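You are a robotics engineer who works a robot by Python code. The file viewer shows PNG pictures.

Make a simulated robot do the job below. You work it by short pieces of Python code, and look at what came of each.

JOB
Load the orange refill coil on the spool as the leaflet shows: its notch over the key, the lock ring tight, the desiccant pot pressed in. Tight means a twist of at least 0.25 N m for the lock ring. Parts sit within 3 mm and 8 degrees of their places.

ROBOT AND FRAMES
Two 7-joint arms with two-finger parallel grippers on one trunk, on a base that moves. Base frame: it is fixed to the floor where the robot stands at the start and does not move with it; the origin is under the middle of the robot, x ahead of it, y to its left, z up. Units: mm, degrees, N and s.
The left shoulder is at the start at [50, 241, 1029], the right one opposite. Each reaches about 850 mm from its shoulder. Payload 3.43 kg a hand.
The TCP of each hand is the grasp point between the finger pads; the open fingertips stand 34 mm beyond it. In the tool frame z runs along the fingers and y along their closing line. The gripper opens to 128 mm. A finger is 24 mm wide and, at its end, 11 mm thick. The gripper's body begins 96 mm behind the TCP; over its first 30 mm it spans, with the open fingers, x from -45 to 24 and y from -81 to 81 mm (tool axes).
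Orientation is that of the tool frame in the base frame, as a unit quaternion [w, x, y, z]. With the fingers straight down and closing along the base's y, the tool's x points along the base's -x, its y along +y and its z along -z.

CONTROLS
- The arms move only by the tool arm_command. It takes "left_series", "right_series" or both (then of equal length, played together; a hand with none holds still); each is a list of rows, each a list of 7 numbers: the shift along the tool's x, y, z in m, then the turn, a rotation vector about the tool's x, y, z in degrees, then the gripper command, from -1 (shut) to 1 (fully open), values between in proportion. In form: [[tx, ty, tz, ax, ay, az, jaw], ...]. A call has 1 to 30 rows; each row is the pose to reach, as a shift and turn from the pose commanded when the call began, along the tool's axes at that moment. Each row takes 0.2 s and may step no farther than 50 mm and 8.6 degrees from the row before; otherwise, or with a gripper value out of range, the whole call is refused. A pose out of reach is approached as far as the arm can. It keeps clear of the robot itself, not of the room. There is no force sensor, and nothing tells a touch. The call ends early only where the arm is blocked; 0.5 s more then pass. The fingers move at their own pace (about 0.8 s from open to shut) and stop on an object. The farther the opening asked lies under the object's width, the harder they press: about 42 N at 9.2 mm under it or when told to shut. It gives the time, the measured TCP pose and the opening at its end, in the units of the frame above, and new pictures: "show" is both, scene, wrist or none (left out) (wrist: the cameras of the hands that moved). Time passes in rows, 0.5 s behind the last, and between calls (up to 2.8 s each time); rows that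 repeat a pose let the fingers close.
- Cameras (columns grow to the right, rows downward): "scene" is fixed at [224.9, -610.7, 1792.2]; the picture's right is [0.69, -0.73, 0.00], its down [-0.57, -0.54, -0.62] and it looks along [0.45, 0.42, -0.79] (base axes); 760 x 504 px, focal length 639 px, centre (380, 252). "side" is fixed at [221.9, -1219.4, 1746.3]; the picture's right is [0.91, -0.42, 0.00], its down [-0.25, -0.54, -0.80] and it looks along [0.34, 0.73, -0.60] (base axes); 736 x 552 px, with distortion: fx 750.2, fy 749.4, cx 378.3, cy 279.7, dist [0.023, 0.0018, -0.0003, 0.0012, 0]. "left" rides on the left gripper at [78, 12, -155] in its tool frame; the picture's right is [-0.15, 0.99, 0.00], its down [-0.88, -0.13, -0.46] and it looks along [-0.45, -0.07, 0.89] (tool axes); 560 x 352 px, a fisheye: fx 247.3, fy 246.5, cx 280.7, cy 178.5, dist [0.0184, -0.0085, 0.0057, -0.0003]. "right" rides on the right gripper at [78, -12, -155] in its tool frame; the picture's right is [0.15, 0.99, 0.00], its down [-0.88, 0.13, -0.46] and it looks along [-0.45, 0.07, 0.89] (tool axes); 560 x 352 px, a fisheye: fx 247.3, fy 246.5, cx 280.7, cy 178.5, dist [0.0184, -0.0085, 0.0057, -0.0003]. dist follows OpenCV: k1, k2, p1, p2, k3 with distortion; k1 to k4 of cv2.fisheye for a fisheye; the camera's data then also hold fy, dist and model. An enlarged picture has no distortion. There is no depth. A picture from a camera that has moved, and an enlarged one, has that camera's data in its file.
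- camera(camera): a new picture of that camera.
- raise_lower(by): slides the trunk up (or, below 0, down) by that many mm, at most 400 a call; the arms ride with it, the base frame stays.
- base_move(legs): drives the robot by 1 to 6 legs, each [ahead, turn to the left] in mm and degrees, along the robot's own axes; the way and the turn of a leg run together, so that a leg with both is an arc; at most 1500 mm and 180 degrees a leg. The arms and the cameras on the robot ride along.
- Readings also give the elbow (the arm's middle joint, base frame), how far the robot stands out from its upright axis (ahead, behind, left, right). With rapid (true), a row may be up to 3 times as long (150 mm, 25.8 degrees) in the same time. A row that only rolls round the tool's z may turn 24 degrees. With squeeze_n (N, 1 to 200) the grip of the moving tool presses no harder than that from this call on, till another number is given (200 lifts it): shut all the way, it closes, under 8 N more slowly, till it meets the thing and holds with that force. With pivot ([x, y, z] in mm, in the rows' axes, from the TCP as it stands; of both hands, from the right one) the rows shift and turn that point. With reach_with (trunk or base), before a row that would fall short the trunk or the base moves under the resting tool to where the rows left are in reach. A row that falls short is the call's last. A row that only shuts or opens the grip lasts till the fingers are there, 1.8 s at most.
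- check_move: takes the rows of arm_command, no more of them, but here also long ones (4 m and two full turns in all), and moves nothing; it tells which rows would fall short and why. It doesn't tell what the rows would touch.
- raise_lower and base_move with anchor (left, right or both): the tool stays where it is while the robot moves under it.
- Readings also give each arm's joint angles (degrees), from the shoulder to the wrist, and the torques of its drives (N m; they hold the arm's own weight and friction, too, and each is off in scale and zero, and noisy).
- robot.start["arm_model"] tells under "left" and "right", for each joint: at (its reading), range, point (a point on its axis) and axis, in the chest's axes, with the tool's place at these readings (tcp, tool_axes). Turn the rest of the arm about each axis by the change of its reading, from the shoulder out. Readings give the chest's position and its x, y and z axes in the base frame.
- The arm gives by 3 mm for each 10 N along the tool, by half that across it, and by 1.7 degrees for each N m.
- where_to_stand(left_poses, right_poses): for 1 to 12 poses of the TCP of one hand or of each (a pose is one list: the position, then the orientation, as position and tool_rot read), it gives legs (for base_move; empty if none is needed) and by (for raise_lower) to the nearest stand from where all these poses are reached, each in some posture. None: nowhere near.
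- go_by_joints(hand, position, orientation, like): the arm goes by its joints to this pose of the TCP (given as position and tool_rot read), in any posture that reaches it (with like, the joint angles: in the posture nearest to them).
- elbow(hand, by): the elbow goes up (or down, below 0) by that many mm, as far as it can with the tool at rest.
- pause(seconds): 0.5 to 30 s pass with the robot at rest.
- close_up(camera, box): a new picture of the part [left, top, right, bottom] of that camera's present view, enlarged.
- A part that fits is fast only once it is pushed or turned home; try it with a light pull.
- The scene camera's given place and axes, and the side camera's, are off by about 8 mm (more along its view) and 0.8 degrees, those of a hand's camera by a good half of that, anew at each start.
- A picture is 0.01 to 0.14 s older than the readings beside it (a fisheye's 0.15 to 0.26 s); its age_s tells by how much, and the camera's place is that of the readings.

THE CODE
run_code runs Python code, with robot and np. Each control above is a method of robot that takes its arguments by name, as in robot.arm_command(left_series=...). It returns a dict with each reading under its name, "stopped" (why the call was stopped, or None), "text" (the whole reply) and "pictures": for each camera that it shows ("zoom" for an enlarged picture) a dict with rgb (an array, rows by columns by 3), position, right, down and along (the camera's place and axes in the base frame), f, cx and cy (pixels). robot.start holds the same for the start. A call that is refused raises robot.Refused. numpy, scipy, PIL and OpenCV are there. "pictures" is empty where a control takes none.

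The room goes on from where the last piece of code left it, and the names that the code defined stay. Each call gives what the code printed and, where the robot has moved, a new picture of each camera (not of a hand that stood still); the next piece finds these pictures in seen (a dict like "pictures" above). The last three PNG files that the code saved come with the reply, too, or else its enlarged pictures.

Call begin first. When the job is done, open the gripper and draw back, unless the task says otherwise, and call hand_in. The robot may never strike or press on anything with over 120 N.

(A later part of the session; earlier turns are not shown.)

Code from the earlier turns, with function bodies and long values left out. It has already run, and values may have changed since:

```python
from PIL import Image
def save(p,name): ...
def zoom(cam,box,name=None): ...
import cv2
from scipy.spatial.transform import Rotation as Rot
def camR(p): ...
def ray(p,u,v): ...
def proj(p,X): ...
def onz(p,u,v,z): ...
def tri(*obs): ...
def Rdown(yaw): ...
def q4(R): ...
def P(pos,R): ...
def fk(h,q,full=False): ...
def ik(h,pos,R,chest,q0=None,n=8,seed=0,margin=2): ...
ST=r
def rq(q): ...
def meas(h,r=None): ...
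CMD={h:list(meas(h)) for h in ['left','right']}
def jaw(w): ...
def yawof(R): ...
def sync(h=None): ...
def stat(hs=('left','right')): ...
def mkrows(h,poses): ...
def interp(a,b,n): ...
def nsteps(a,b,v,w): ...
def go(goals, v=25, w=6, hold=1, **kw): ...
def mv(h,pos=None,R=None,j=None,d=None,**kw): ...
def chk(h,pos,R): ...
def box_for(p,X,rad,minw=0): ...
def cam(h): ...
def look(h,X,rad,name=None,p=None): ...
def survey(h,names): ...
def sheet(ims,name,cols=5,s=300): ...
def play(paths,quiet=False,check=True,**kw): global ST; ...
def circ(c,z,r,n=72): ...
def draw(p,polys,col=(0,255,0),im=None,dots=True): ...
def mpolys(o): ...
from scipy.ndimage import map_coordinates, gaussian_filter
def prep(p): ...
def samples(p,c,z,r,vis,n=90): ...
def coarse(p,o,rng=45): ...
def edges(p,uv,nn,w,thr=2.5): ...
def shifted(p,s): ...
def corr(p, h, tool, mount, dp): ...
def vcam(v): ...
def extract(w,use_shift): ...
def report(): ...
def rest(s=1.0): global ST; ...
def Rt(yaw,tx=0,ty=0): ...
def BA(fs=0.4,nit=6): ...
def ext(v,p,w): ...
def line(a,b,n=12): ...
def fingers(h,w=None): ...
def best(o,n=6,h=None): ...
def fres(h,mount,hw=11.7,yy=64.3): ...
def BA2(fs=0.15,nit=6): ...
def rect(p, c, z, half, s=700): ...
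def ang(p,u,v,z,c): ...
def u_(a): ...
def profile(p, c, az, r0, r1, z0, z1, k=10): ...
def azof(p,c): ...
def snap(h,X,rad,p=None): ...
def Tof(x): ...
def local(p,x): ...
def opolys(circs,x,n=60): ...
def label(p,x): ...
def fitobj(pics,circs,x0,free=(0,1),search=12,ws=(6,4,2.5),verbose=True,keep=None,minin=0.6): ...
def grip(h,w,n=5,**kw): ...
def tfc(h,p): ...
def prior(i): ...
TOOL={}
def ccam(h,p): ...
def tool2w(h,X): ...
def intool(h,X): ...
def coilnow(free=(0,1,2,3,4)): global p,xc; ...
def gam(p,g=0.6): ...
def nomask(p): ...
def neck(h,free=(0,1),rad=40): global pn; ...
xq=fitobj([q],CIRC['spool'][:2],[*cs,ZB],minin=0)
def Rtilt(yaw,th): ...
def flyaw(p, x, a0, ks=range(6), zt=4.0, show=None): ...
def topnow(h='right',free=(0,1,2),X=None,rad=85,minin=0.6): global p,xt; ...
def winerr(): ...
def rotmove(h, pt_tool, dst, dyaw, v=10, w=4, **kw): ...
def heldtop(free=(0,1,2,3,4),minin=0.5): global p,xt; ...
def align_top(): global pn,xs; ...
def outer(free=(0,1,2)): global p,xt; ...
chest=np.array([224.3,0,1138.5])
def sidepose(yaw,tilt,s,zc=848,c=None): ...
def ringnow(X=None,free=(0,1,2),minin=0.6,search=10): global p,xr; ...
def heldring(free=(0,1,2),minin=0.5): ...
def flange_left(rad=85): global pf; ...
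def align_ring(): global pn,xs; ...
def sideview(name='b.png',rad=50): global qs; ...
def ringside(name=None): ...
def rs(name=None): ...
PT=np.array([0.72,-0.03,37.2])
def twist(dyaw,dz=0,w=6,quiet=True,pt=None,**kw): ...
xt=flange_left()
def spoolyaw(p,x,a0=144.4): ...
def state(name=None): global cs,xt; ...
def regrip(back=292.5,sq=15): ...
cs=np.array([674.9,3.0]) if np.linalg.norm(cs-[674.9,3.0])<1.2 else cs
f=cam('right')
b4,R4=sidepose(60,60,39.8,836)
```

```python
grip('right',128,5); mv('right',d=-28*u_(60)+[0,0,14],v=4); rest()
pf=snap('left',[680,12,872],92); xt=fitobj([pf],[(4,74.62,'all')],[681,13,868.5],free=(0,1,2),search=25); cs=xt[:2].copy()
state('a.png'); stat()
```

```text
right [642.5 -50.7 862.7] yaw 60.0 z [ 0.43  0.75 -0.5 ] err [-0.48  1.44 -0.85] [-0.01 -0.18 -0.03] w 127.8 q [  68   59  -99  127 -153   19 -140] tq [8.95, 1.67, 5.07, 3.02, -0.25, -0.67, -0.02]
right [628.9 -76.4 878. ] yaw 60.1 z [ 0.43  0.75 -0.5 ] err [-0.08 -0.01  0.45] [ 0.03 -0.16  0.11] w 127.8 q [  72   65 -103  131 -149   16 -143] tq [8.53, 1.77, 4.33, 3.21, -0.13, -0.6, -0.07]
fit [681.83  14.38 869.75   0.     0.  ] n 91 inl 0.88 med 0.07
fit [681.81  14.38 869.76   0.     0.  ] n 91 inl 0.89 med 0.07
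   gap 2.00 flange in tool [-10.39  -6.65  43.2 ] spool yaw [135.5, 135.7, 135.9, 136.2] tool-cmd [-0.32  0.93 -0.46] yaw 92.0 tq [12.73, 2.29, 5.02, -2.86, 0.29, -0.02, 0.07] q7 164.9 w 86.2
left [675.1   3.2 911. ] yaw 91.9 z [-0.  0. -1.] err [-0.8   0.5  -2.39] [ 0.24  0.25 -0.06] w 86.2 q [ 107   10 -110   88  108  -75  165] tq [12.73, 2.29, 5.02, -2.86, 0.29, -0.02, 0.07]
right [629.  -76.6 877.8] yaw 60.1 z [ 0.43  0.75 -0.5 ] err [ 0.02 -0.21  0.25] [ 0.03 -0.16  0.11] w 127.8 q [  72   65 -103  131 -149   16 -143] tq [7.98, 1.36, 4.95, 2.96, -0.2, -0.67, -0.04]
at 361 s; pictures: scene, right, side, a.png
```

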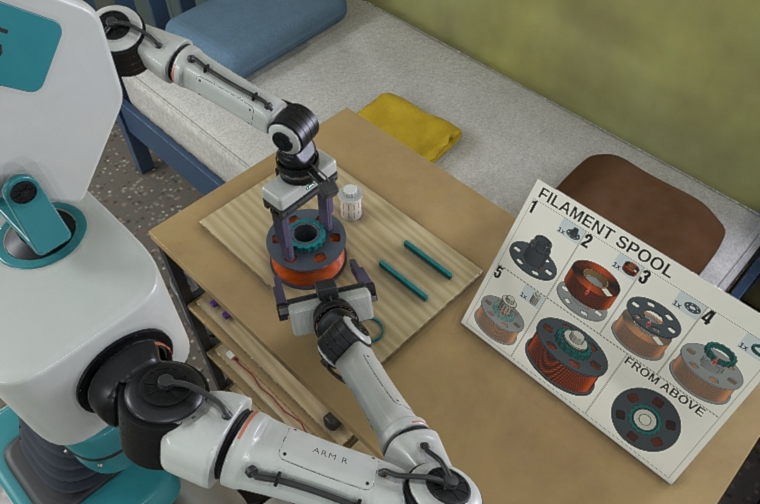

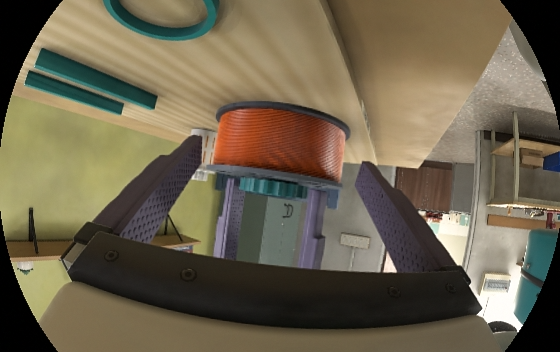

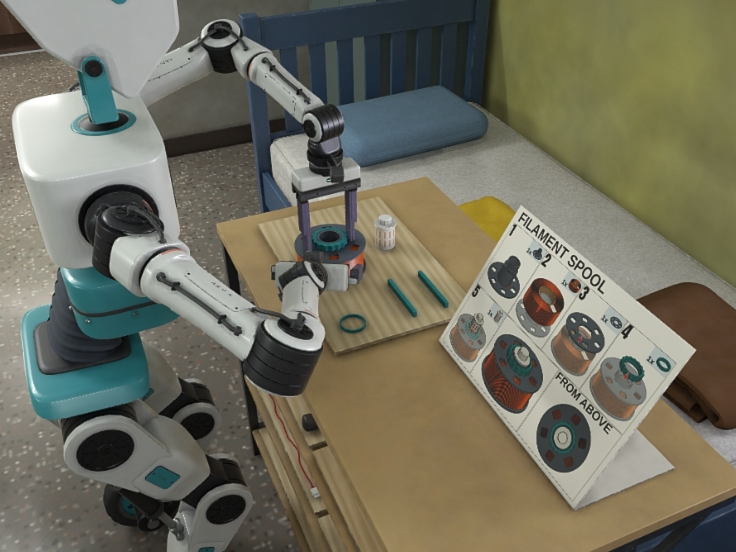

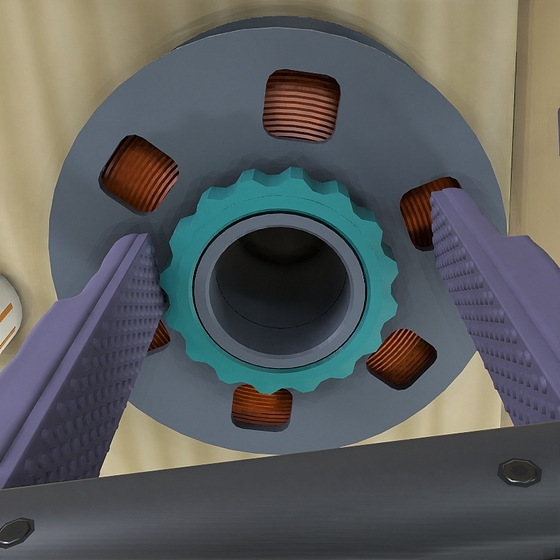

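```python
def teeth(p,c,ztop):
    az=azof(p,c); a=np.arange(az+180-50,az+180+50,0.25); out=0
    for r in (35.2,35.6,36.0):
        X=np.r_[c[:2],ztop]+r*np.array([u_(x) for x in a]); uv=proj(p,X)
        col=np.stack([map_coordinates(p['rgb'][...,k].astype(float),[uv[:,1],uv[:,0]],order=1) for k in range(3)],1)
        s=(col[:,1]-col[:,0]); s=s-s.mean(); out=out+(s*np.hanning(len(a))*np.exp(1j*np.radians(a)*16)).sum()
    return np.degrees(np.angle(out))/16
t=intool('left',xt)
mv('left',d=CMD['left'][1].apply([t[0]-0.3,t[1],0]),v=3); rest(0.5); g=state()
th=teeth(pf,cs,xt[2]+4+g+13.7); ph=(th+11.25-90-yawof(TOOL['left'][1])+11.25)%22.5-11.25; print('teeth',th,'turn hand by',ph)
PT=np.array([0.3,0,37.2])
twist(ph if ph<3 else ph-22.5,0); grip('left',0,6,squeeze_n=15,quiet=True); rest(0.5); state()
c0=np.array([674.66,0.31])
mv('left',d=np.r_[c0-cs,0],v=2); rest(0.5); state()
for k in range(2):
    twist(-65,-65/360*4.05); rest(0.5); g=state('a.png'); print('teeth',teeth(pf,cs,xt[2]+4+g+13.7))
sideview()
```

```text
left [681.4  15.1 912.3] yaw 91.9 z [-0.  0. -1.] err [-0.78  1.48 -1.09] [ 0.24  0.25 -0.06] w 86.1 q [ 107   12 -110   88  108  -75  164] tq [12.36, 1.98, 4.77, -3.04, 0.25, 0.02, 0.06]
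fit [681.23  15.25 868.68   0.     0.  ] n 97 inl 0.93 med 0.04
   gap 2.35 flange in tool [ 0.25 -0.63 43.55] spool yaw [135.5, 135.6, 135.9, 136.1] tool-cmd [-1.49  1.73 -1.16] yaw 92.0 tq [13.11, 1.61, 4.96, -3.09, 0.2, -0.01, 0.07] q7 163.5 w 86.1
teeth 8.511611662857717 turn hand by -4.720755165677872
fit [680.89  14.34 868.29   0.     0.  ] n 94 inl 0.91 med 0.06
   gap 2.40 flange in tool [ 0.11 -0.58 43.6 ] spool yaw [135.5, 135.8, 135.9, 136.9] tool-cmd [-1.89  0.7  -1.5 ] yaw 87.3 tq [12.44, 1.96, 4.56, -3.03, 0.28, 0.03, 0.03] q7 158.8 w 73.2
left [675.    1.2 912.5] yaw 87.1 z [-0.    0.01 -1.  ] err [-0.97  1.61 -0.89] [ 0.41  0.07 -0.2 ] w 73.2 q [ 106   10 -109   88  107  -76  160] tq [11.09, 0.27, 5.11, -3.22, 0.37, 0.55, 0.03]
fit [682.97  12.69 867.19   0.     0.  ] n 19 inl 0.47 med 0.31
Traceback (most recent call last):
  File "code65", line 15, in <module>
    mv('left',d=np.r_[c0-cs,0],v=2); rest(0.5); state()
                                                ~~~~~^^
  File "code61", line 14, in state
    xt=flange_left(); cs=xt[:2].copy(); t=intool('left',xt)
  File "code56", line 4, in flange_left
    pf=snap('left',[*cs,872],rad); x=fitobj([pf],[(4,74.62,'all')],[*cs,868.2],free=(0,1,2),search=8); return x
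                                     ~~~~~~^^^^^^^^^^^^^^^^^^^^^^^^^^^^^^^^^^^^^^^^^^^^^^^^^^^^^^^^^^
  File "code30", line 30, in fitobj
    Image.fromarray(draw(pics[0],opolys(circs,x))).save('bad.png'); raise RuntimeError('bad fit')
                                                                    ^^^^^^^^^^^^^^^^^^^^^^^^^^^^^
RuntimeError: bad fit
at 369 s; pictures: scene, left, side, bad.png
```

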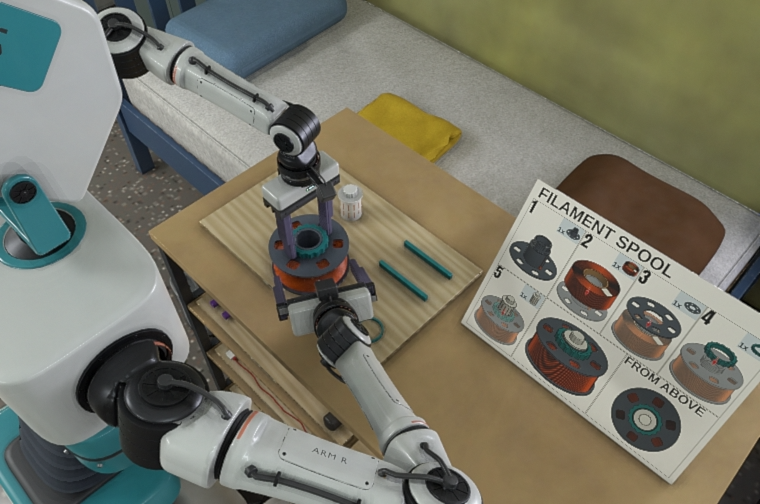

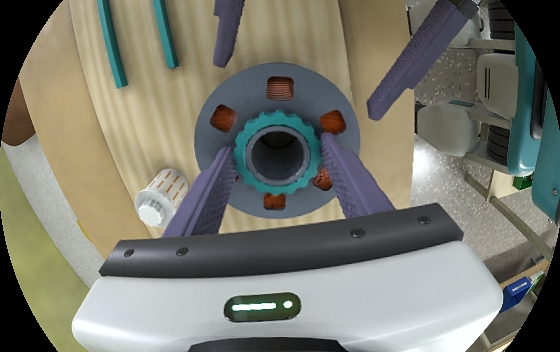

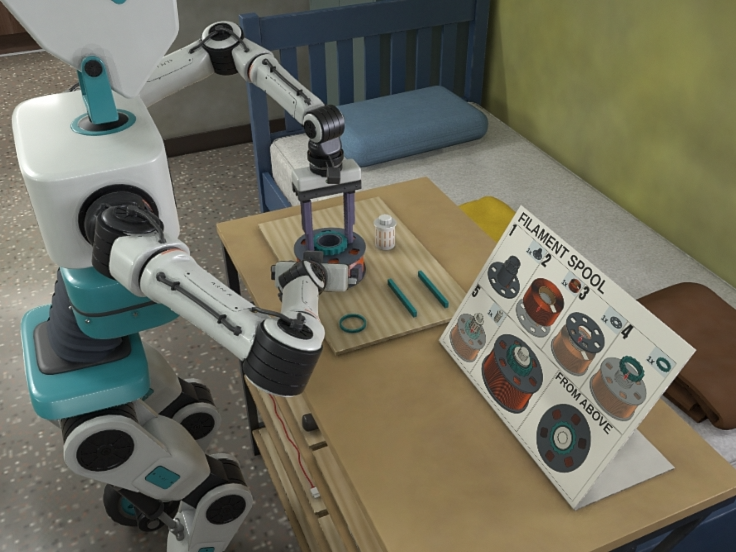

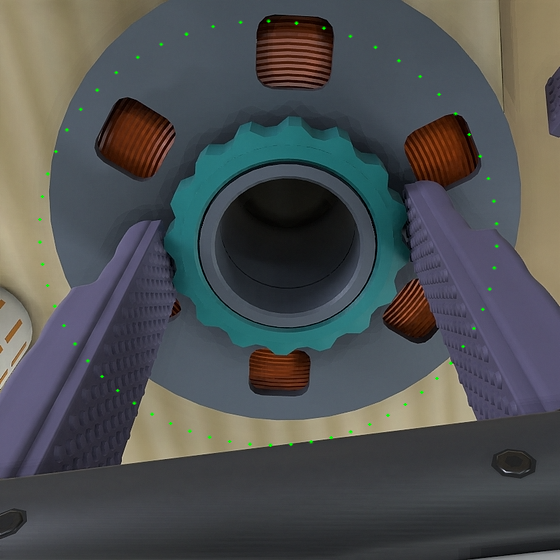

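```python
cs=c0+[0.3,1.0]
mv('left',d=[0.4,0.8,0],v=1,quiet=True); rest(0.5); g=state()
for k in range(2):
    twist(-65,-65/360*4.05); rest(0.5); g=state('a.png'); print('teeth',teeth(pf,cs,xt[2]+4+g+13.7))
sideview()
```

```text
fit [676.     0.46 867.73   0.     0.  ] n 94 inl 0.91 med 0.05
   gap 2.39 flange in tool [ 0.1  -0.56 43.59] spool yaw [135.3, 135.6, 135.7, 136.7] tool-cmd [-0.92  0.02 -2.08] yaw 87.3 tq [12.14, 2.63, 4.16, -3.53, -0.11, 0.02, 0.06] q7 160.4 w 73.2
fit [676.25   0.91 868.08   0.     0.  ] n 89 inl 0.94 med 0.04
   gap 1.66 flange in tool [-0.34 -0.25 42.86] spool yaw [135.2, 134.8, 135.3, 135.2] tool-cmd [-0.85  0.75 -1.72] yaw 22.3 tq [13.47, 2.6, 4.37, -3.75, -0.23, -0.2, 0.15] q7 96.4 w 73.2
teeth 9.86884782181938
fit [675.24   0.07 868.37   0.     0.  ] n 98 inl 0.92 med 0.05
   gap 1.01 flange in tool [-0.2   0.2  42.21] spool yaw [133.0, 133.1, 132.6, 132.3] tool-cmd [-1.6   0.24 -1.34] yaw -42.7 tq [13.14, 1.45, 5.0, -2.25, 0.14, 0.02, 0.11] q7 32.2 w 73.2
teeth -10.400228991298476
at 376 s; pictures: scene, left, side, a.png, b.png
```

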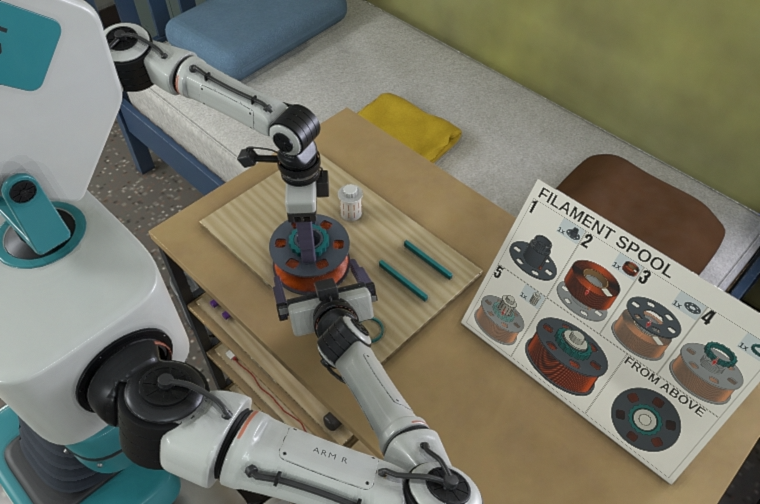

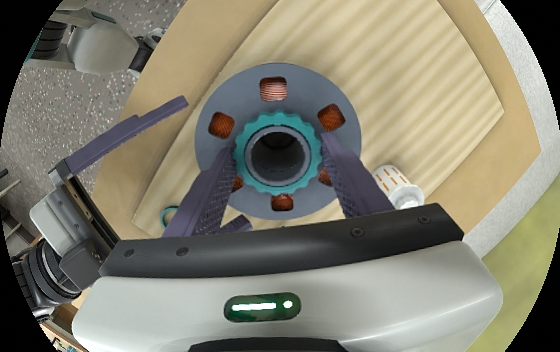

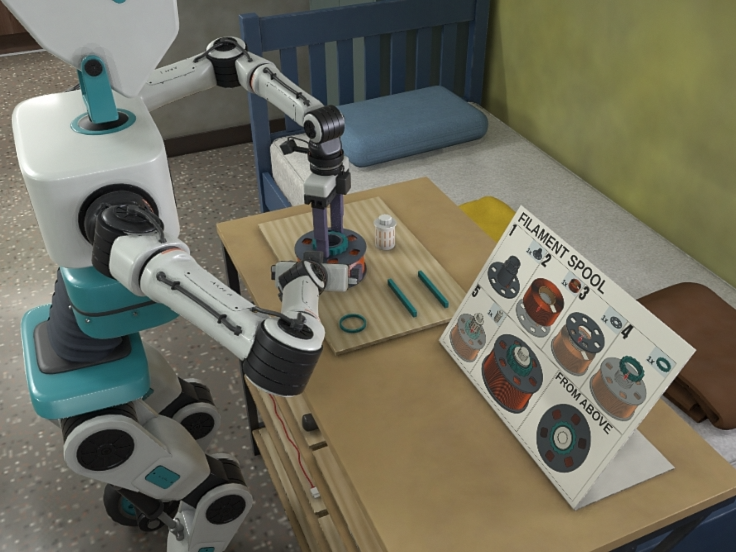

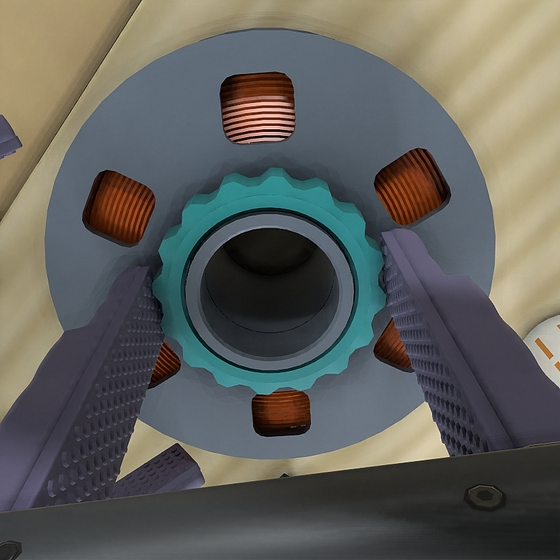

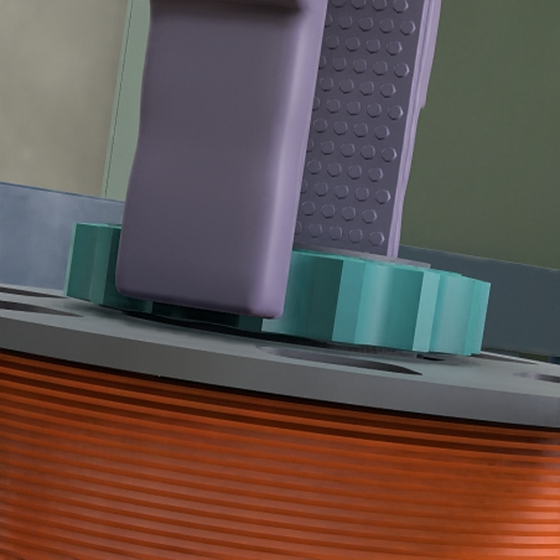

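```python
def winpose(yaw,tilt,dz,c=None,d=3.3):
    R=Rtilt(yaw,-tilt); c=cs if c is None else c
    # lowest corner is tool x=+11.6; its section in the window is centred on the windows' line
    sh=d*(np.tan(np.radians(tilt))-1/np.tan(np.radians(tilt)))/2
    corner=np.r_[c[:2],872.6-d+dz]+sh*u_(yaw)
    return corner-R.apply([11.6,0,34]),R
print(flyaw(pf,xt,132.7))
for yaw,tilt in [(42.7,60),(42.7,64),(54.4,60),(54.4,64)]:
    a,R=winpose(yaw,tilt,14); b,_=winpose(yaw,tilt,0)
    up=CMD['right'][0]+[0,0,35]
    c=robot.check_move(right_series=mkrows('right',[(up,CMD['right'][1],0.44),(a-25*u_(yaw),R,0.44),(a,R,0.44),(b,R,0.44)]))
    print(yaw,tilt,b,c['text'],[(round(e,1),q.round().tolist()) for e,q in ik('right',b,R,chest,ST['right_joint angles'],n=1)])
```

```text
windows [(0, 132.71, 21.8), (1, 132.83, 21.8), (3, 132.87, 21.7), (5, 133.47, 20.4)]
132.97
42.7 60 [659.26 -14.67 896.35] every row is in reach [(0.2, [33.0, 41.0, -60.0, 133.0, -162.0, 56.0, -142.0])]
42.7 64 [658.41 -15.45 894.63] every row is in reach [(0.2, [14.0, 32.0, -42.0, 133.0, -162.0, 55.0, -161.0])]
54.4 60 [662.58 -17.6  896.35] every row is in reach [(0.0, [65.0, 52.0, -90.0, 128.0, -154.0, 33.0, -133.0])]
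54.4 64 [661.91 -18.54 894.63] every row is in reach [(0.0, [59.0, 53.0, -87.0, 128.0, -161.0, 29.0, -131.0])]
at 376 s; pictures: scene, side
```

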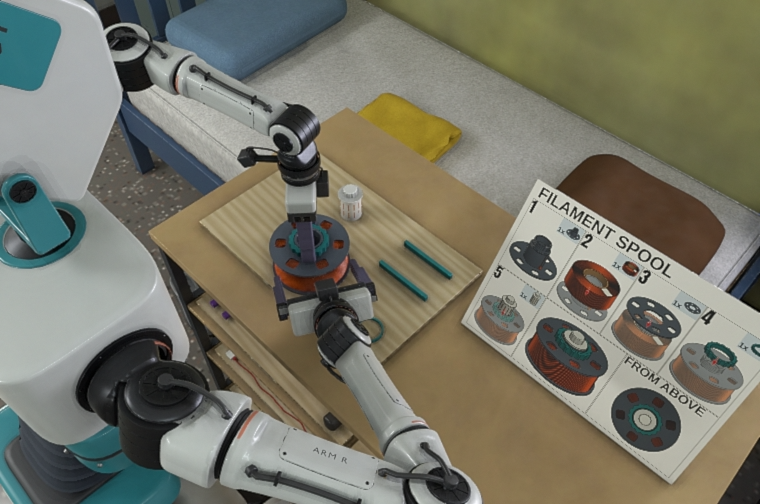

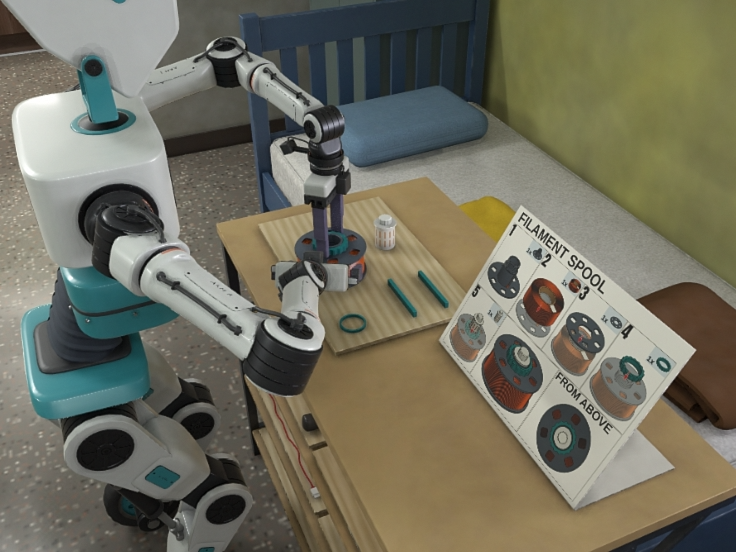

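```python
YH=42.8
a,RH=winpose(YH,60,13.3)
mv('right',d=[0,0,33],v=6,j=jaw(96))
mv('right',a-30*u_(YH),RH,v=5,w=2.5)
mv('right',a,v=4); rest(); g=state()
f=cam('right'); ccam('right',f); print('right tool-cmd',TOOL['right'][0]-CMD['right'][0],ST['right_elbow'])
Image.fromarray(draw(pf,fingers('right'))).save('a.png')
qs=snap('right',[*cs,875],85,p=f); Image.fromarray(draw(qs,opolys('top',xt)+fingers('right'))[::-1,::-1]).save('b.png')
```

```text
right [629.5 -76.6 909.5] yaw 60.1 z [ 0.43  0.75 -0.5 ] err [ 0.52 -0.21 -1.05] [-0.06 -0.21  0.06] w 95.8 q [  80   66 -106  134 -140   18 -146] tq [8.67, 1.11, 4.65, 2.67, -0.15, -0.79, -0.07]
right [638.2 -35.5 908.4] yaw 43.1 z [ 0.63  0.59 -0.5 ] err [ 0.92 -0.42 -1.25] [-0.21 -0.05  0.28] w 95.8 q [  44   50  -71  139 -164   54 -131] tq [7.94, 1.7, 4.03, 3.64, -0.69, -0.65, 0.01]
right [659.6 -13.2 909.1] yaw 43.0 z [ 0.64  0.59 -0.5 ] err [ 0.31  1.5  -0.55] [-0.1  -0.17  0.2 ] w 95.8 q [  47   44  -71  134 -162   55 -132] tq [9.1, 0.94, 4.56, 3.78, -0.61, -0.5, -0.05]
fit [675.24   0.05 868.42   0.     0.  ] n 75 inl 0.89 med 0.05
   gap 0.97 flange in tool [-0.18  0.19 42.17] spool yaw [133.1, 132.4] tool-cmd [-1.58  0.21 -1.33] yaw -42.7 tq [13.15, 1.54, 5.16, -2.23, 0.22, -0.01, 0.06] q7 32.3 w 73.2
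right tool-cmd [-0.19  0.02 -1.05] [448.4, -446.0, 983.1]
at 383 s; pictures: scene, right, side, a.png, b.png
```

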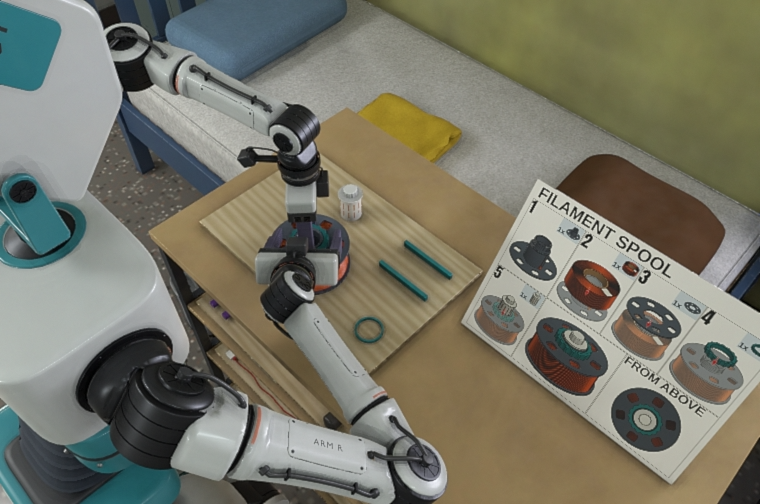

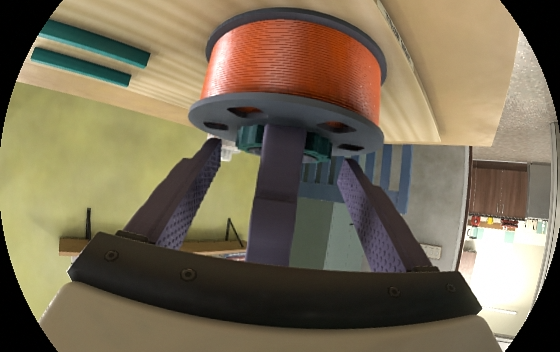

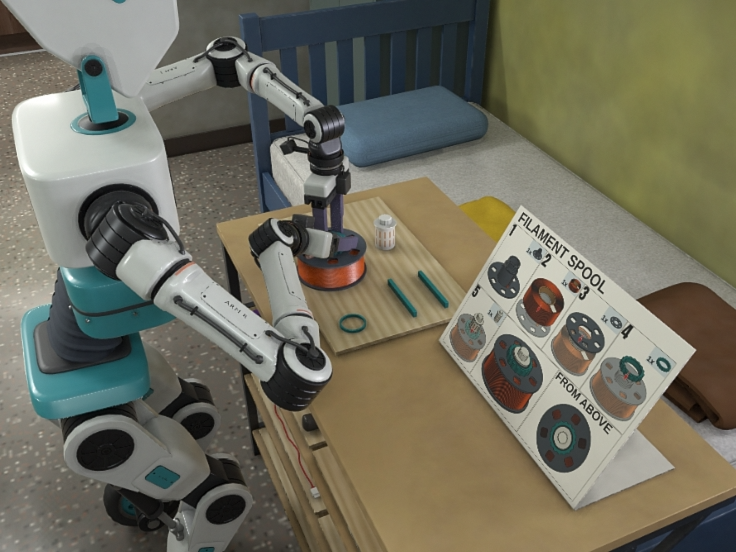

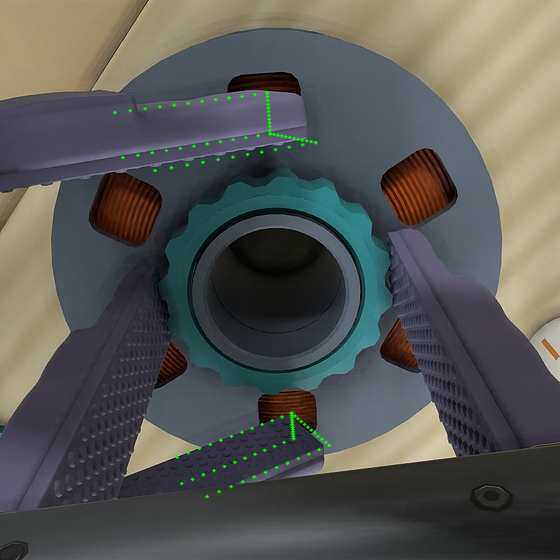

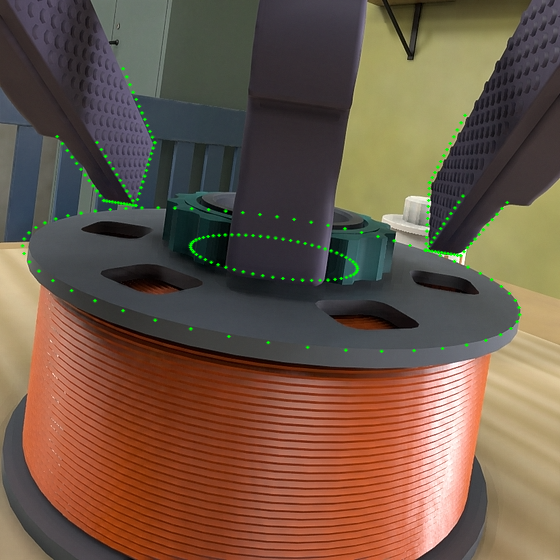

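```python
def rightrel():
    global qs,xq
    qs=snap('right',[*cs,875],85); xq=fitobj([qs],[(4,74.62,'all')],[*cs,868.5],free=(0,1,2),search=8,minin=0.4)
    corner=tool2w('right',[11.6,0,34]); e=xq[:3]+[0,0,4]+2.3*u_(YH)-corner; print('corner to window',e,e@u_(YH),e@u_(YH+90)); return e
e=rightrel()
mv('right',d=e+[0,0,1.5],v=2); rest(); e=rightrel()
mv('right',d=e+[0,0,-4],v=1.5); rest(); e=rightrel()
Image.fromarray(draw(qs,opolys('top',xq)+fingers('right'))[::-1,::-1]).save('b.png')
assert e[2]>3
grip('right',84,4,squeeze_n=30); grip('right',74,4); rest(); e=rightrel(); g=state('a.png'); stat()
```

```text
fit [677.47   1.06 867.99   0.     0.  ] n 90 inl 0.58 med 0.20
corner to window [ 2.76  1.26 -9.52] 2.882960378681505 -0.9518399899729687
right [663.2 -11.8 901.5] yaw 43.0 z [ 0.63  0.59 -0.5 ] err [ 1.15  1.64 -0.13] [-0.16 -0.03  0.18] w 95.8 q [  46   44  -72  132 -163   54 -132] tq [9.28, 0.59, 4.52, 3.69, -0.58, -0.41, -0.07]
fit [676.79   2.01 868.16   0.     0.  ] n 78 inl 0.50 med 0.25
corner to window [-0.56 -1.33 -2.14] -1.3152063098287496 -0.5892028311539368
right [661.9 -14.8 895.5] yaw 43.1 z [ 0.63  0.59 -0.5 ] err [ 0.42 -0.04  0.01] [ 0.14 -0.25  0.32] w 95.8 q [  42   44  -69  132 -164   53 -134] tq [7.64, 1.79, 3.96, 3.75, -0.53, -0.38, -0.07]
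fit [677.63   0.6  869.27   0.     0.  ] n 68 inl 0.76 med 0.10
corner to window [0.8  1.04 4.14] 1.2948076515043734 0.2158395754591463
right [660.2 -14.1 895.2] yaw 42.5 z [ 0.64  0.59 -0.49] err [-1.28  0.66 -0.29] [ 0.31 -0.16 -0.29] w 87.9 q [  42   43  -69  132 -165   54 -134] tq [7.1, 1.98, 3.1, 3.31, -0.22, -0.14, -0.09]
right [660.3 -14.3 895.2] yaw 42.6 z [ 0.64  0.59 -0.5 ] err [-1.18  0.46 -0.29] [ 0.22 -0.09 -0.17] w 87.6 q [  42   43  -69  132 -164   54 -134] tq [7.51, 2.16, 3.52, 3.05, -0.29, -0.01, -0.04]
fit [677.7    0.6  868.53   0.     0.  ] n 71 inl 0.79 med 0.12
corner to window [0.58 0.37 4.09] 0.6829755824296104 -0.12161758777417933
fit [675.59  -0.02 868.41   0.     0.  ] n 70 inl 0.91 med 0.04
   gap 1.02 flange in tool [-0.47  0.3  42.22] spool yaw [133.0, 133.2] tool-cmd [-1.54  0.27 -1.3 ] yaw -42.7 tq [12.76, 1.53, 5.09, -1.97, 0.3, -0.04, 0.08] q7 32.3 w 73.2
left [676.2   0.7 910.7] yaw -42.6 z [ 0.  0. -1.] err [-0.37  0.81 -1.23] [-0.   -0.    0.16] w 73.2 q [  99   12 -100   88   99  -82   32] tq [12.76, 1.53, 5.09, -1.97, 0.3, -0.04, 0.08]
right [660.3 -14.3 895.2] yaw 42.6 z [ 0.64  0.59 -0.5 ] err [-1.18  0.46 -0.29] [ 0.22 -0.09 -0.17] w 87.6 q [  42   43  -69  132 -164   54 -134] tq [7.46, 2.09, 3.4, 3.2, -0.28, -0.01, -0.03]
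at 391 s; pictures: scene, right, side, b.png, a.png
```

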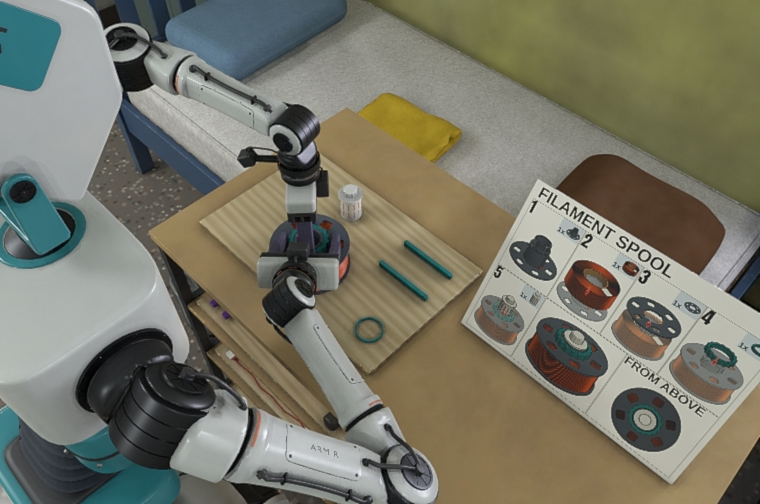

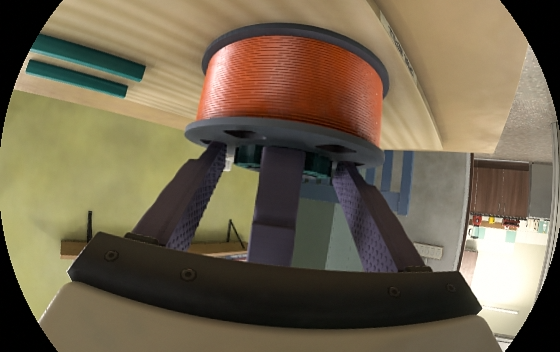

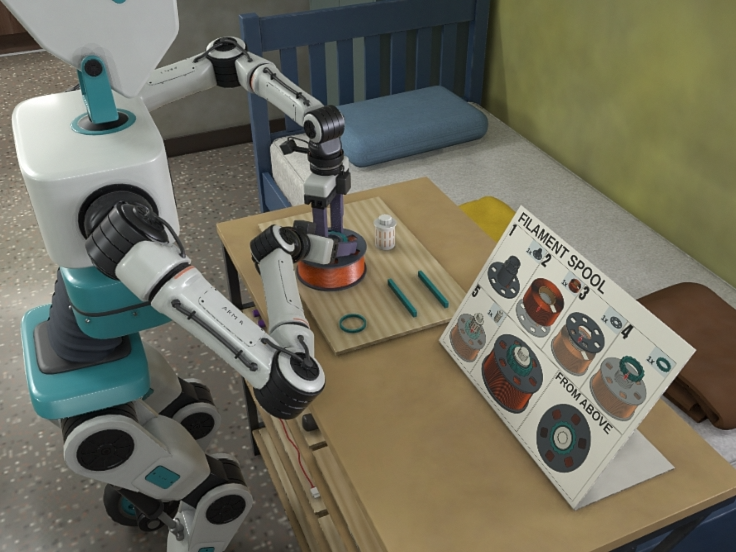

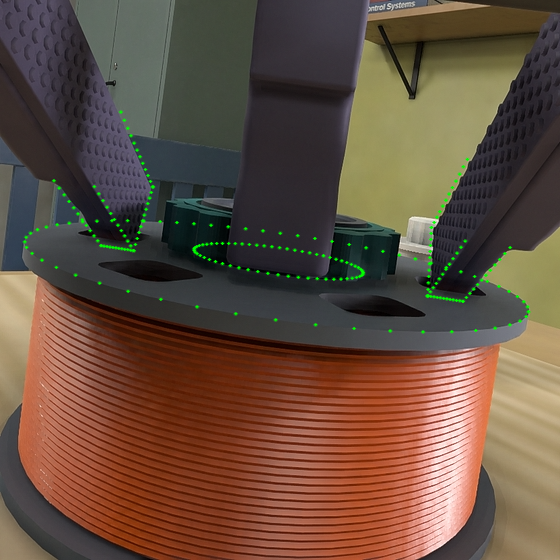

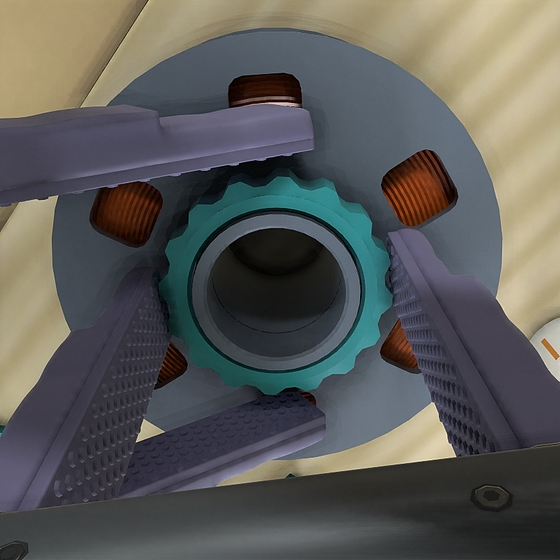

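```python
def tq7(n=4):
    v=[]
    for k in range(n): rest(0.5); v.append(ST['left_joint torques'][6])
    return float(np.mean(v))
print('base',tq7(6))
ptR=CMD['right'][1].inv().apply(np.r_[cs,870]-CMD['right'][0])
for k in range(3):
    rotmove('right',ptR,np.r_[cs,870],4,w=2,quiet=True); print('right turn',k,'tq7 %.3f'%tq7(2),ST['right_joint torques'],ST['right_grip_width'])
YH+=12
g=state('a.png'); stat()
def alpha(): return (yawof(CMD['left'][1])+90-YH+90)%180-90
LOG=[]
def creep(step=4,lim=-0.06,amin=-28):
    while alpha()-step>=amin:
        twist(-step,-step/360*4.05,w=2); t=tq7(2); LOG.append(t); print('alpha %.1f tq7 %.3f'%(alpha(),t),'w',ST['left_grip_width'],'q7',ST['left_joint angles'][6],'yaw %.2f'%yawof(meas('left')[1]))
        if t<lim: return True
    return False
print(creep()); g=state('a.png')
```

```text
base 0.05833333333333333
right turn 0 tq7 0.035 [9.29, 2.02, 4.75, 3.5, -0.66, -0.49, -0.09] 87.6
right turn 1 tq7 0.030 [9.15, 2.39, 5.19, 3.08, -0.67, -0.35, -0.05] 87.6
right turn 2 tq7 0.020 [8.48, 2.69, 4.38, 2.44, -0.42, -0.18, -0.17] 87.6
fit [676.65   0.94 868.41   0.     0.  ] n 72 inl 0.90 med 0.04
   gap 0.91 flange in tool [-0.41  0.04 42.11] spool yaw [144.7, 144.4] tool-cmd [-0.34  1.32 -1.4 ] yaw -42.7 tq [13.19, 1.03, 5.25, -2.06, 0.4, 0.01, -0.01] q7 32.3 w 73.2
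left [676.2   0.8 910.6] yaw -42.5 z [ 0. -0. -1.] err [-0.37  0.91 -1.33] [-0.04 -0.11  0.27] w 73.2 q [  99   12 -100   88   99  -82   32] tq [13.19, 1.03, 5.25, -2.06, 0.4, 0.01, -0.01]
right [663.7 -17.2 897.1] yaw 54.4 z [ 0.51  0.71 -0.49] err [-1.16  0.17  1.61] [ 0.38 -0.32 -0.39] w 87.6 q [  50   50  -74  128 -146   37 -148] tq [8.48, 2.69, 4.38, 2.44, -0.42, -0.18, -0.17]
alpha -11.5 tq7 0.050 w 73.2 q7 28.3 yaw -46.67
alpha -15.5 tq7 0.025 w 73.2 q7 23.9 yaw -50.67
alpha -19.5 tq7 0.015 w 73.2 q7 20.2 yaw -54.51
alpha -23.5 tq7 0.010 w 73.2 q7 16.1 yaw -58.57
alpha -27.5 tq7 0.015 w 73.2 q7 12.0 yaw -63.03
False
fit [675.81   0.62 868.65   0.     0.  ] n 73 inl 0.92 med 0.05
   gap 0.59 flange in tool [-0.42  0.19 41.79] spool yaw [144.5, 144.3] tool-cmd [-1.02  1.07 -1.26] yaw -62.7 tq [12.41, 0.26, 5.33, -1.06, 0.78, 0.09, 0.03] q7 12.0 w 73.2
at 409 s; pictures: scene, right, left, side, a.png
```

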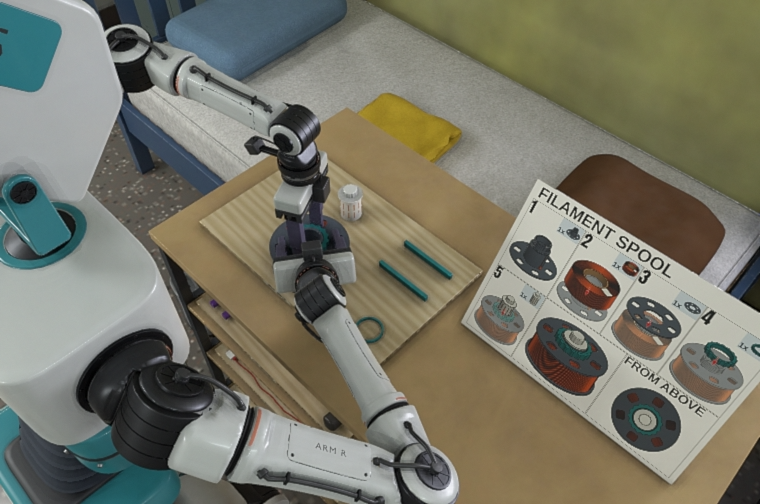

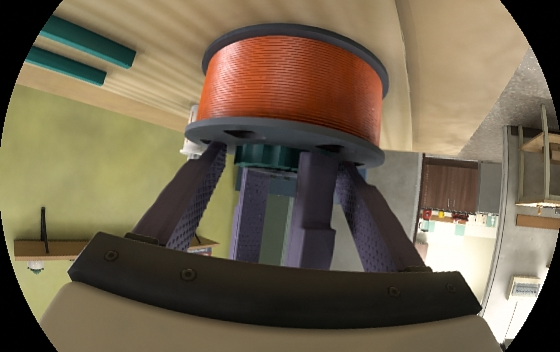

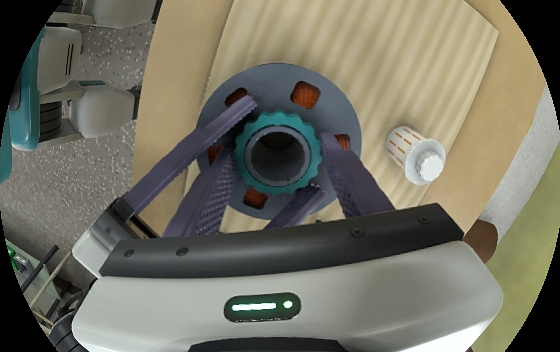

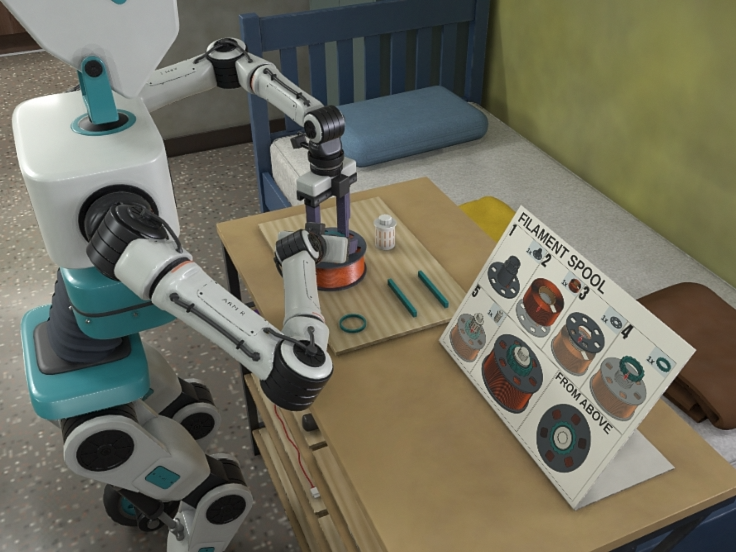

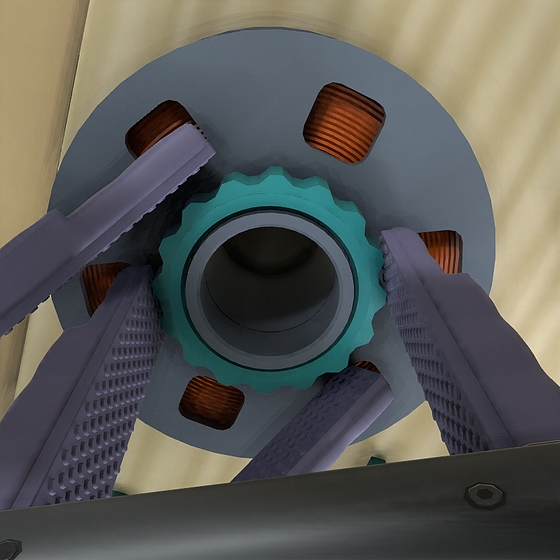

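```python
def regrip45(sq=14):
    grip('left',81,4,quiet=True); twist(45,0,w=5); rest(0.5)
    b=tq7(5); xt=flange_left(); t=intool('left',xt); print('open: tq7 %.3f'%b,'flange in tool',t)
    d=CMD['left'][1].apply([t[0]-PT[0],t[1],0]); assert np.linalg.norm(d)<3
    mv('left',d=d,v=1,quiet=True); grip('left',0,6,squeeze_n=sq,quiet=True); rest(0.5); print('closed tq7 %.3f'%tq7(3),ST['left_grip_width'])
PT=np.array([0.0,0,37.2])
regrip45(); hit=creep(); g=state('a.png'); print(hit)
```

```text
fit [676.17  -0.31 868.86   0.     0.  ] n 70 inl 0.93 med 0.04
open: tq7 0.060 flange in tool [-1.42  0.56 41.52]
closed tq7 0.050 73.0
alpha 13.5 tq7 0.030 w 73.0 q7 52.8 yaw -21.56
alpha 9.5 tq7 0.040 w 73.0 q7 48.8 yaw -25.77
alpha 5.5 tq7 0.020 w 73.0 q7 45.2 yaw -29.43
alpha 1.5 tq7 0.070 w 73.0 q7 41.0 yaw -33.72
alpha -2.5 tq7 0.025 w 73.0 q7 37.1 yaw -37.56
alpha -6.5 tq7 0.060 w 73.0 q7 33.1 yaw -41.73
alpha -10.5 tq7 0.035 w 73.0 q7 29.0 yaw -45.65
alpha -14.5 tq7 0.065 w 73.0 q7 25.0 yaw -49.80
alpha -18.5 tq7 0.055 w 73.0 q7 21.0 yaw -53.85
alpha -22.5 tq7 0.020 w 73.0 q7 17.4 yaw -57.64
alpha -26.5 tq7 0.015 w 73.0 q7 13.2 yaw -61.59
fit [677.8    1.08 868.26   0.     0.  ] n 75 inl 0.92 med 0.06
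   gap 0.16 flange in tool [ 0.16  0.1  41.36] spool yaw [144.5, 144.2] tool-cmd [-0.31  0.95 -1.59] yaw -61.7 tq [15.46, 1.38, 6.88, -2.44, 0.36, 0.08, 0.02] q7 13.2 w 73.0
False
at 440 s; pictures: scene, side, a.png
```

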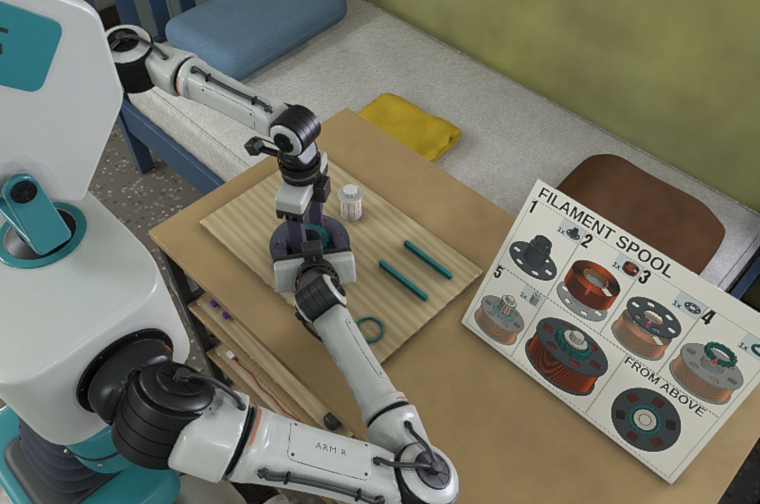

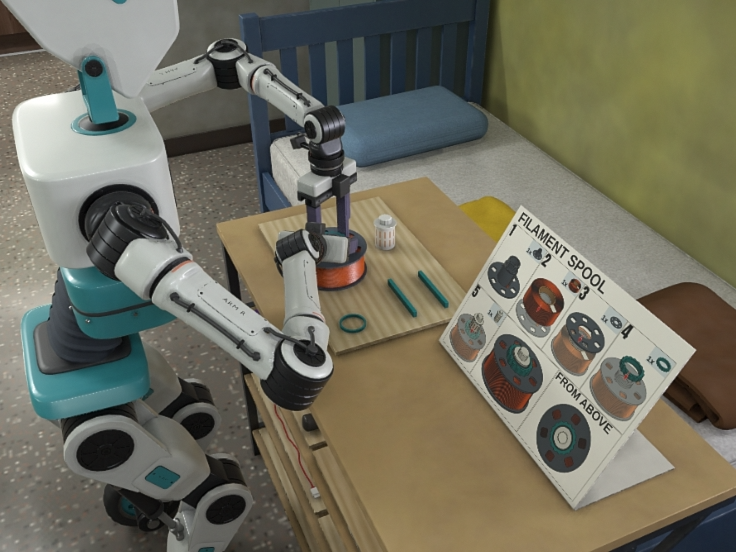

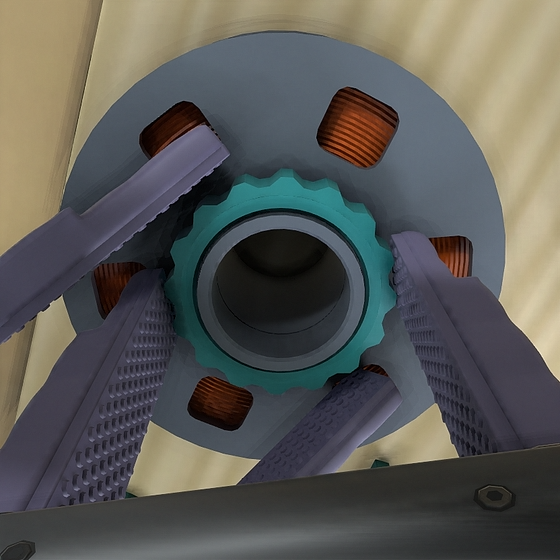

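```python
regrip45(); hit=creep(3); g=state('a.png'); print(hit)
qs=snap('right',[*cs,878],55); Image.fromarray(gam(qs,0.7)['rgb'][::-1,::-1]).save('b.png')
```

```text
fit [677.41   0.44 869.19   0.     0.  ] n 78 inl 0.91 med 0.06
open: tq7 0.056 flange in tool [ 0.18  0.68 41.06]
closed tq7 0.057 73.1
alpha 15.5 tq7 0.015 w 73.1 q7 54.6 yaw -19.81
alpha 12.5 tq7 0.045 w 73.1 q7 51.6 yaw -22.73
alpha 9.5 tq7 -0.010 w 73.1 q7 48.8 yaw -25.54
alpha 6.5 tq7 0.045 w 73.1 q7 45.7 yaw -28.71
alpha 3.5 tq7 0.010 w 73.1 q7 43.0 yaw -31.58
alpha 0.5 tq7 0.045 w 73.1 q7 39.8 yaw -34.55
alpha -2.5 tq7 -0.055 w 73.1 q7 37.0 yaw -37.34
alpha -5.5 tq7 -0.120 w 73.1 q7 34.0 yaw -40.35
fit [677.5    0.95 868.27   0.     0.  ] n 74 inl 0.88 med 0.05
   gap -0.02 flange in tool [-0.31 -0.05 41.18] spool yaw [144.4, 144.3] tool-cmd [-0.66  0.54 -1.48] yaw -40.7 tq [14.85, 1.91, 6.14, -2.05, 0.39, -0.44, -0.12] q7 34.0 w 73.1
True
at 466 s; pictures: scene, left, side, a.png, b.png
```

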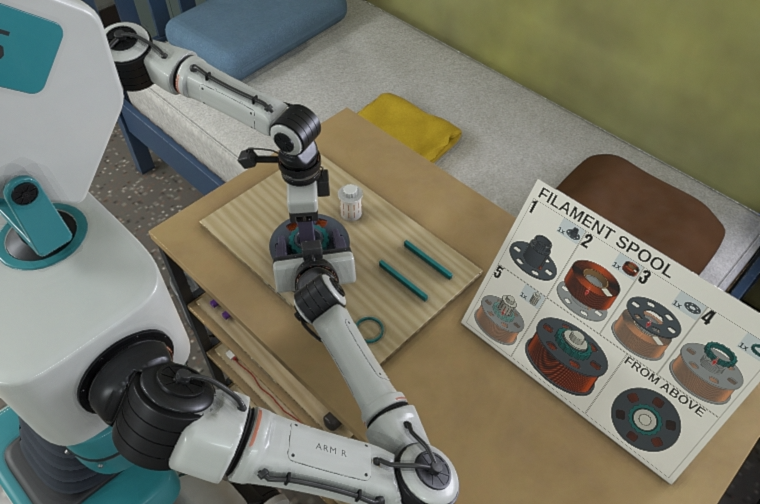

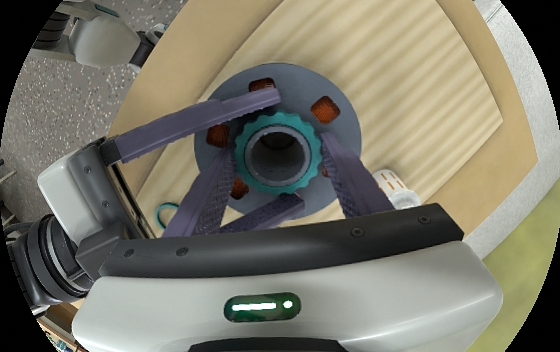

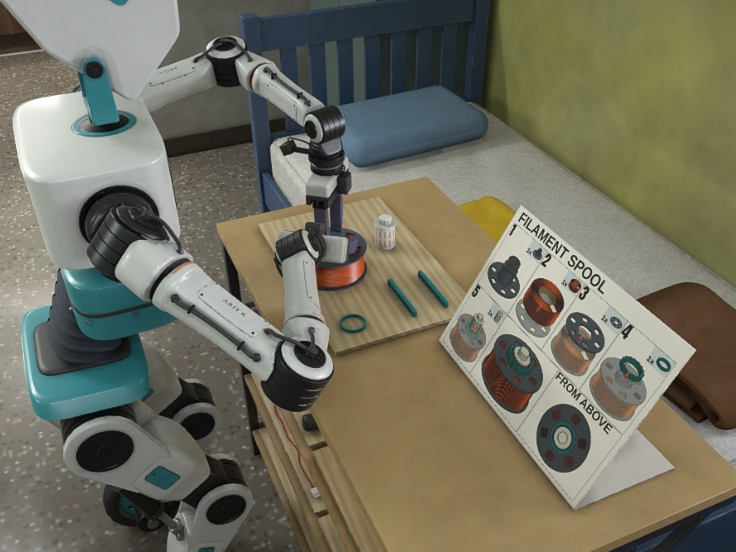

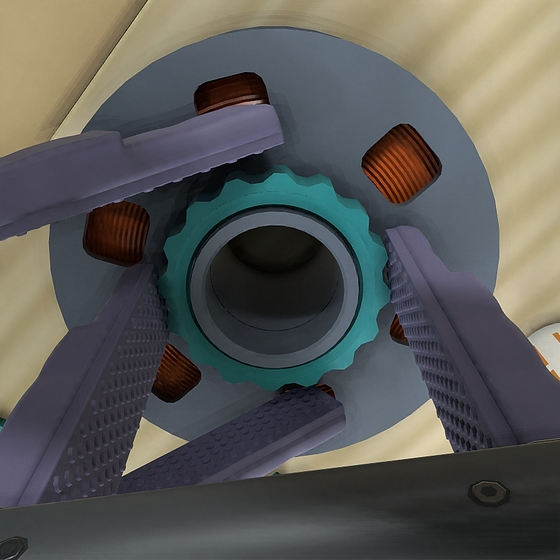

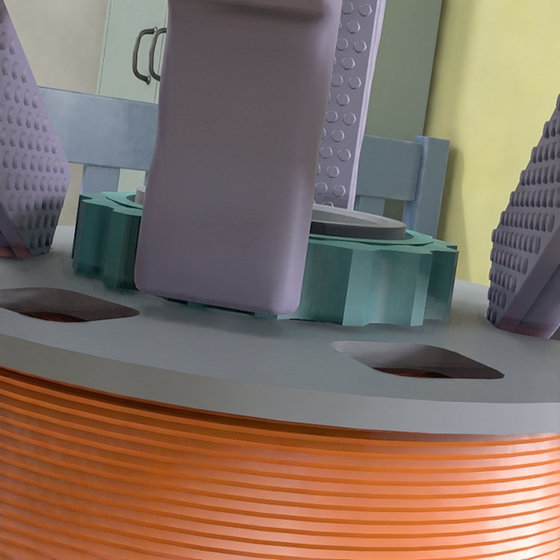

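```python
grip('left',0,2,squeeze_n=22,quiet=True)
B7=0.057
def ringang():
    xt=flange_left(); return teeth(pf,xt,xt[2]+4+13.7),spoolyaw(pf,xt)
print(ringang())
while alpha()-2>=-28:
    twist(-2,-0.02,w=1); t=B7-tq7(4); print('alpha %.1f twist %.3f'%(alpha(),t),'w',ST['left_grip_width'],ST['right_grip_width'],'q7',ST['left_joint angles'][6],'yaw %.2f'%yawof(meas('left')[1]),'right',ST['right_joint torques'])
    if t>0.44: break
print(ringang()); save(pf,'a.png')
```

```text
fit [677.49   0.64 868.28   0.     0.  ] n 75 inl 0.88 med 0.06
(np.float64(-6.872181262471382), [144.3, 144.2])
alpha -7.5 twist 0.272 w 73.0 87.6 q7 32.1 yaw -42.31 right [9.2, 1.49, 4.77, 3.57, -0.35, -0.76, -0.31]
alpha -9.5 twist 0.332 w 73.0 87.6 q7 30.4 yaw -44.05 right [9.5, 1.67, 4.63, 3.51, -0.44, -0.67, -0.34]
alpha -11.5 twist 0.397 w 73.0 87.6 q7 28.8 yaw -45.65 right [9.5, 2.44, 5.07, 2.97, -0.59, -0.48, -0.33]
alpha -13.5 twist 0.442 w 73.0 87.6 q7 26.7 yaw -47.75 right [9.16, 1.61, 4.65, 4.02, -0.31, -0.84, -0.44]
fit [678.71  -0.32 869.85   0.     0.  ] n 73 inl 0.89 med 0.05
(np.float64(8.469062855341567), [143.7, 143.7, 142.7])
at 477 s; pictures: scene, left, side, a.png
```

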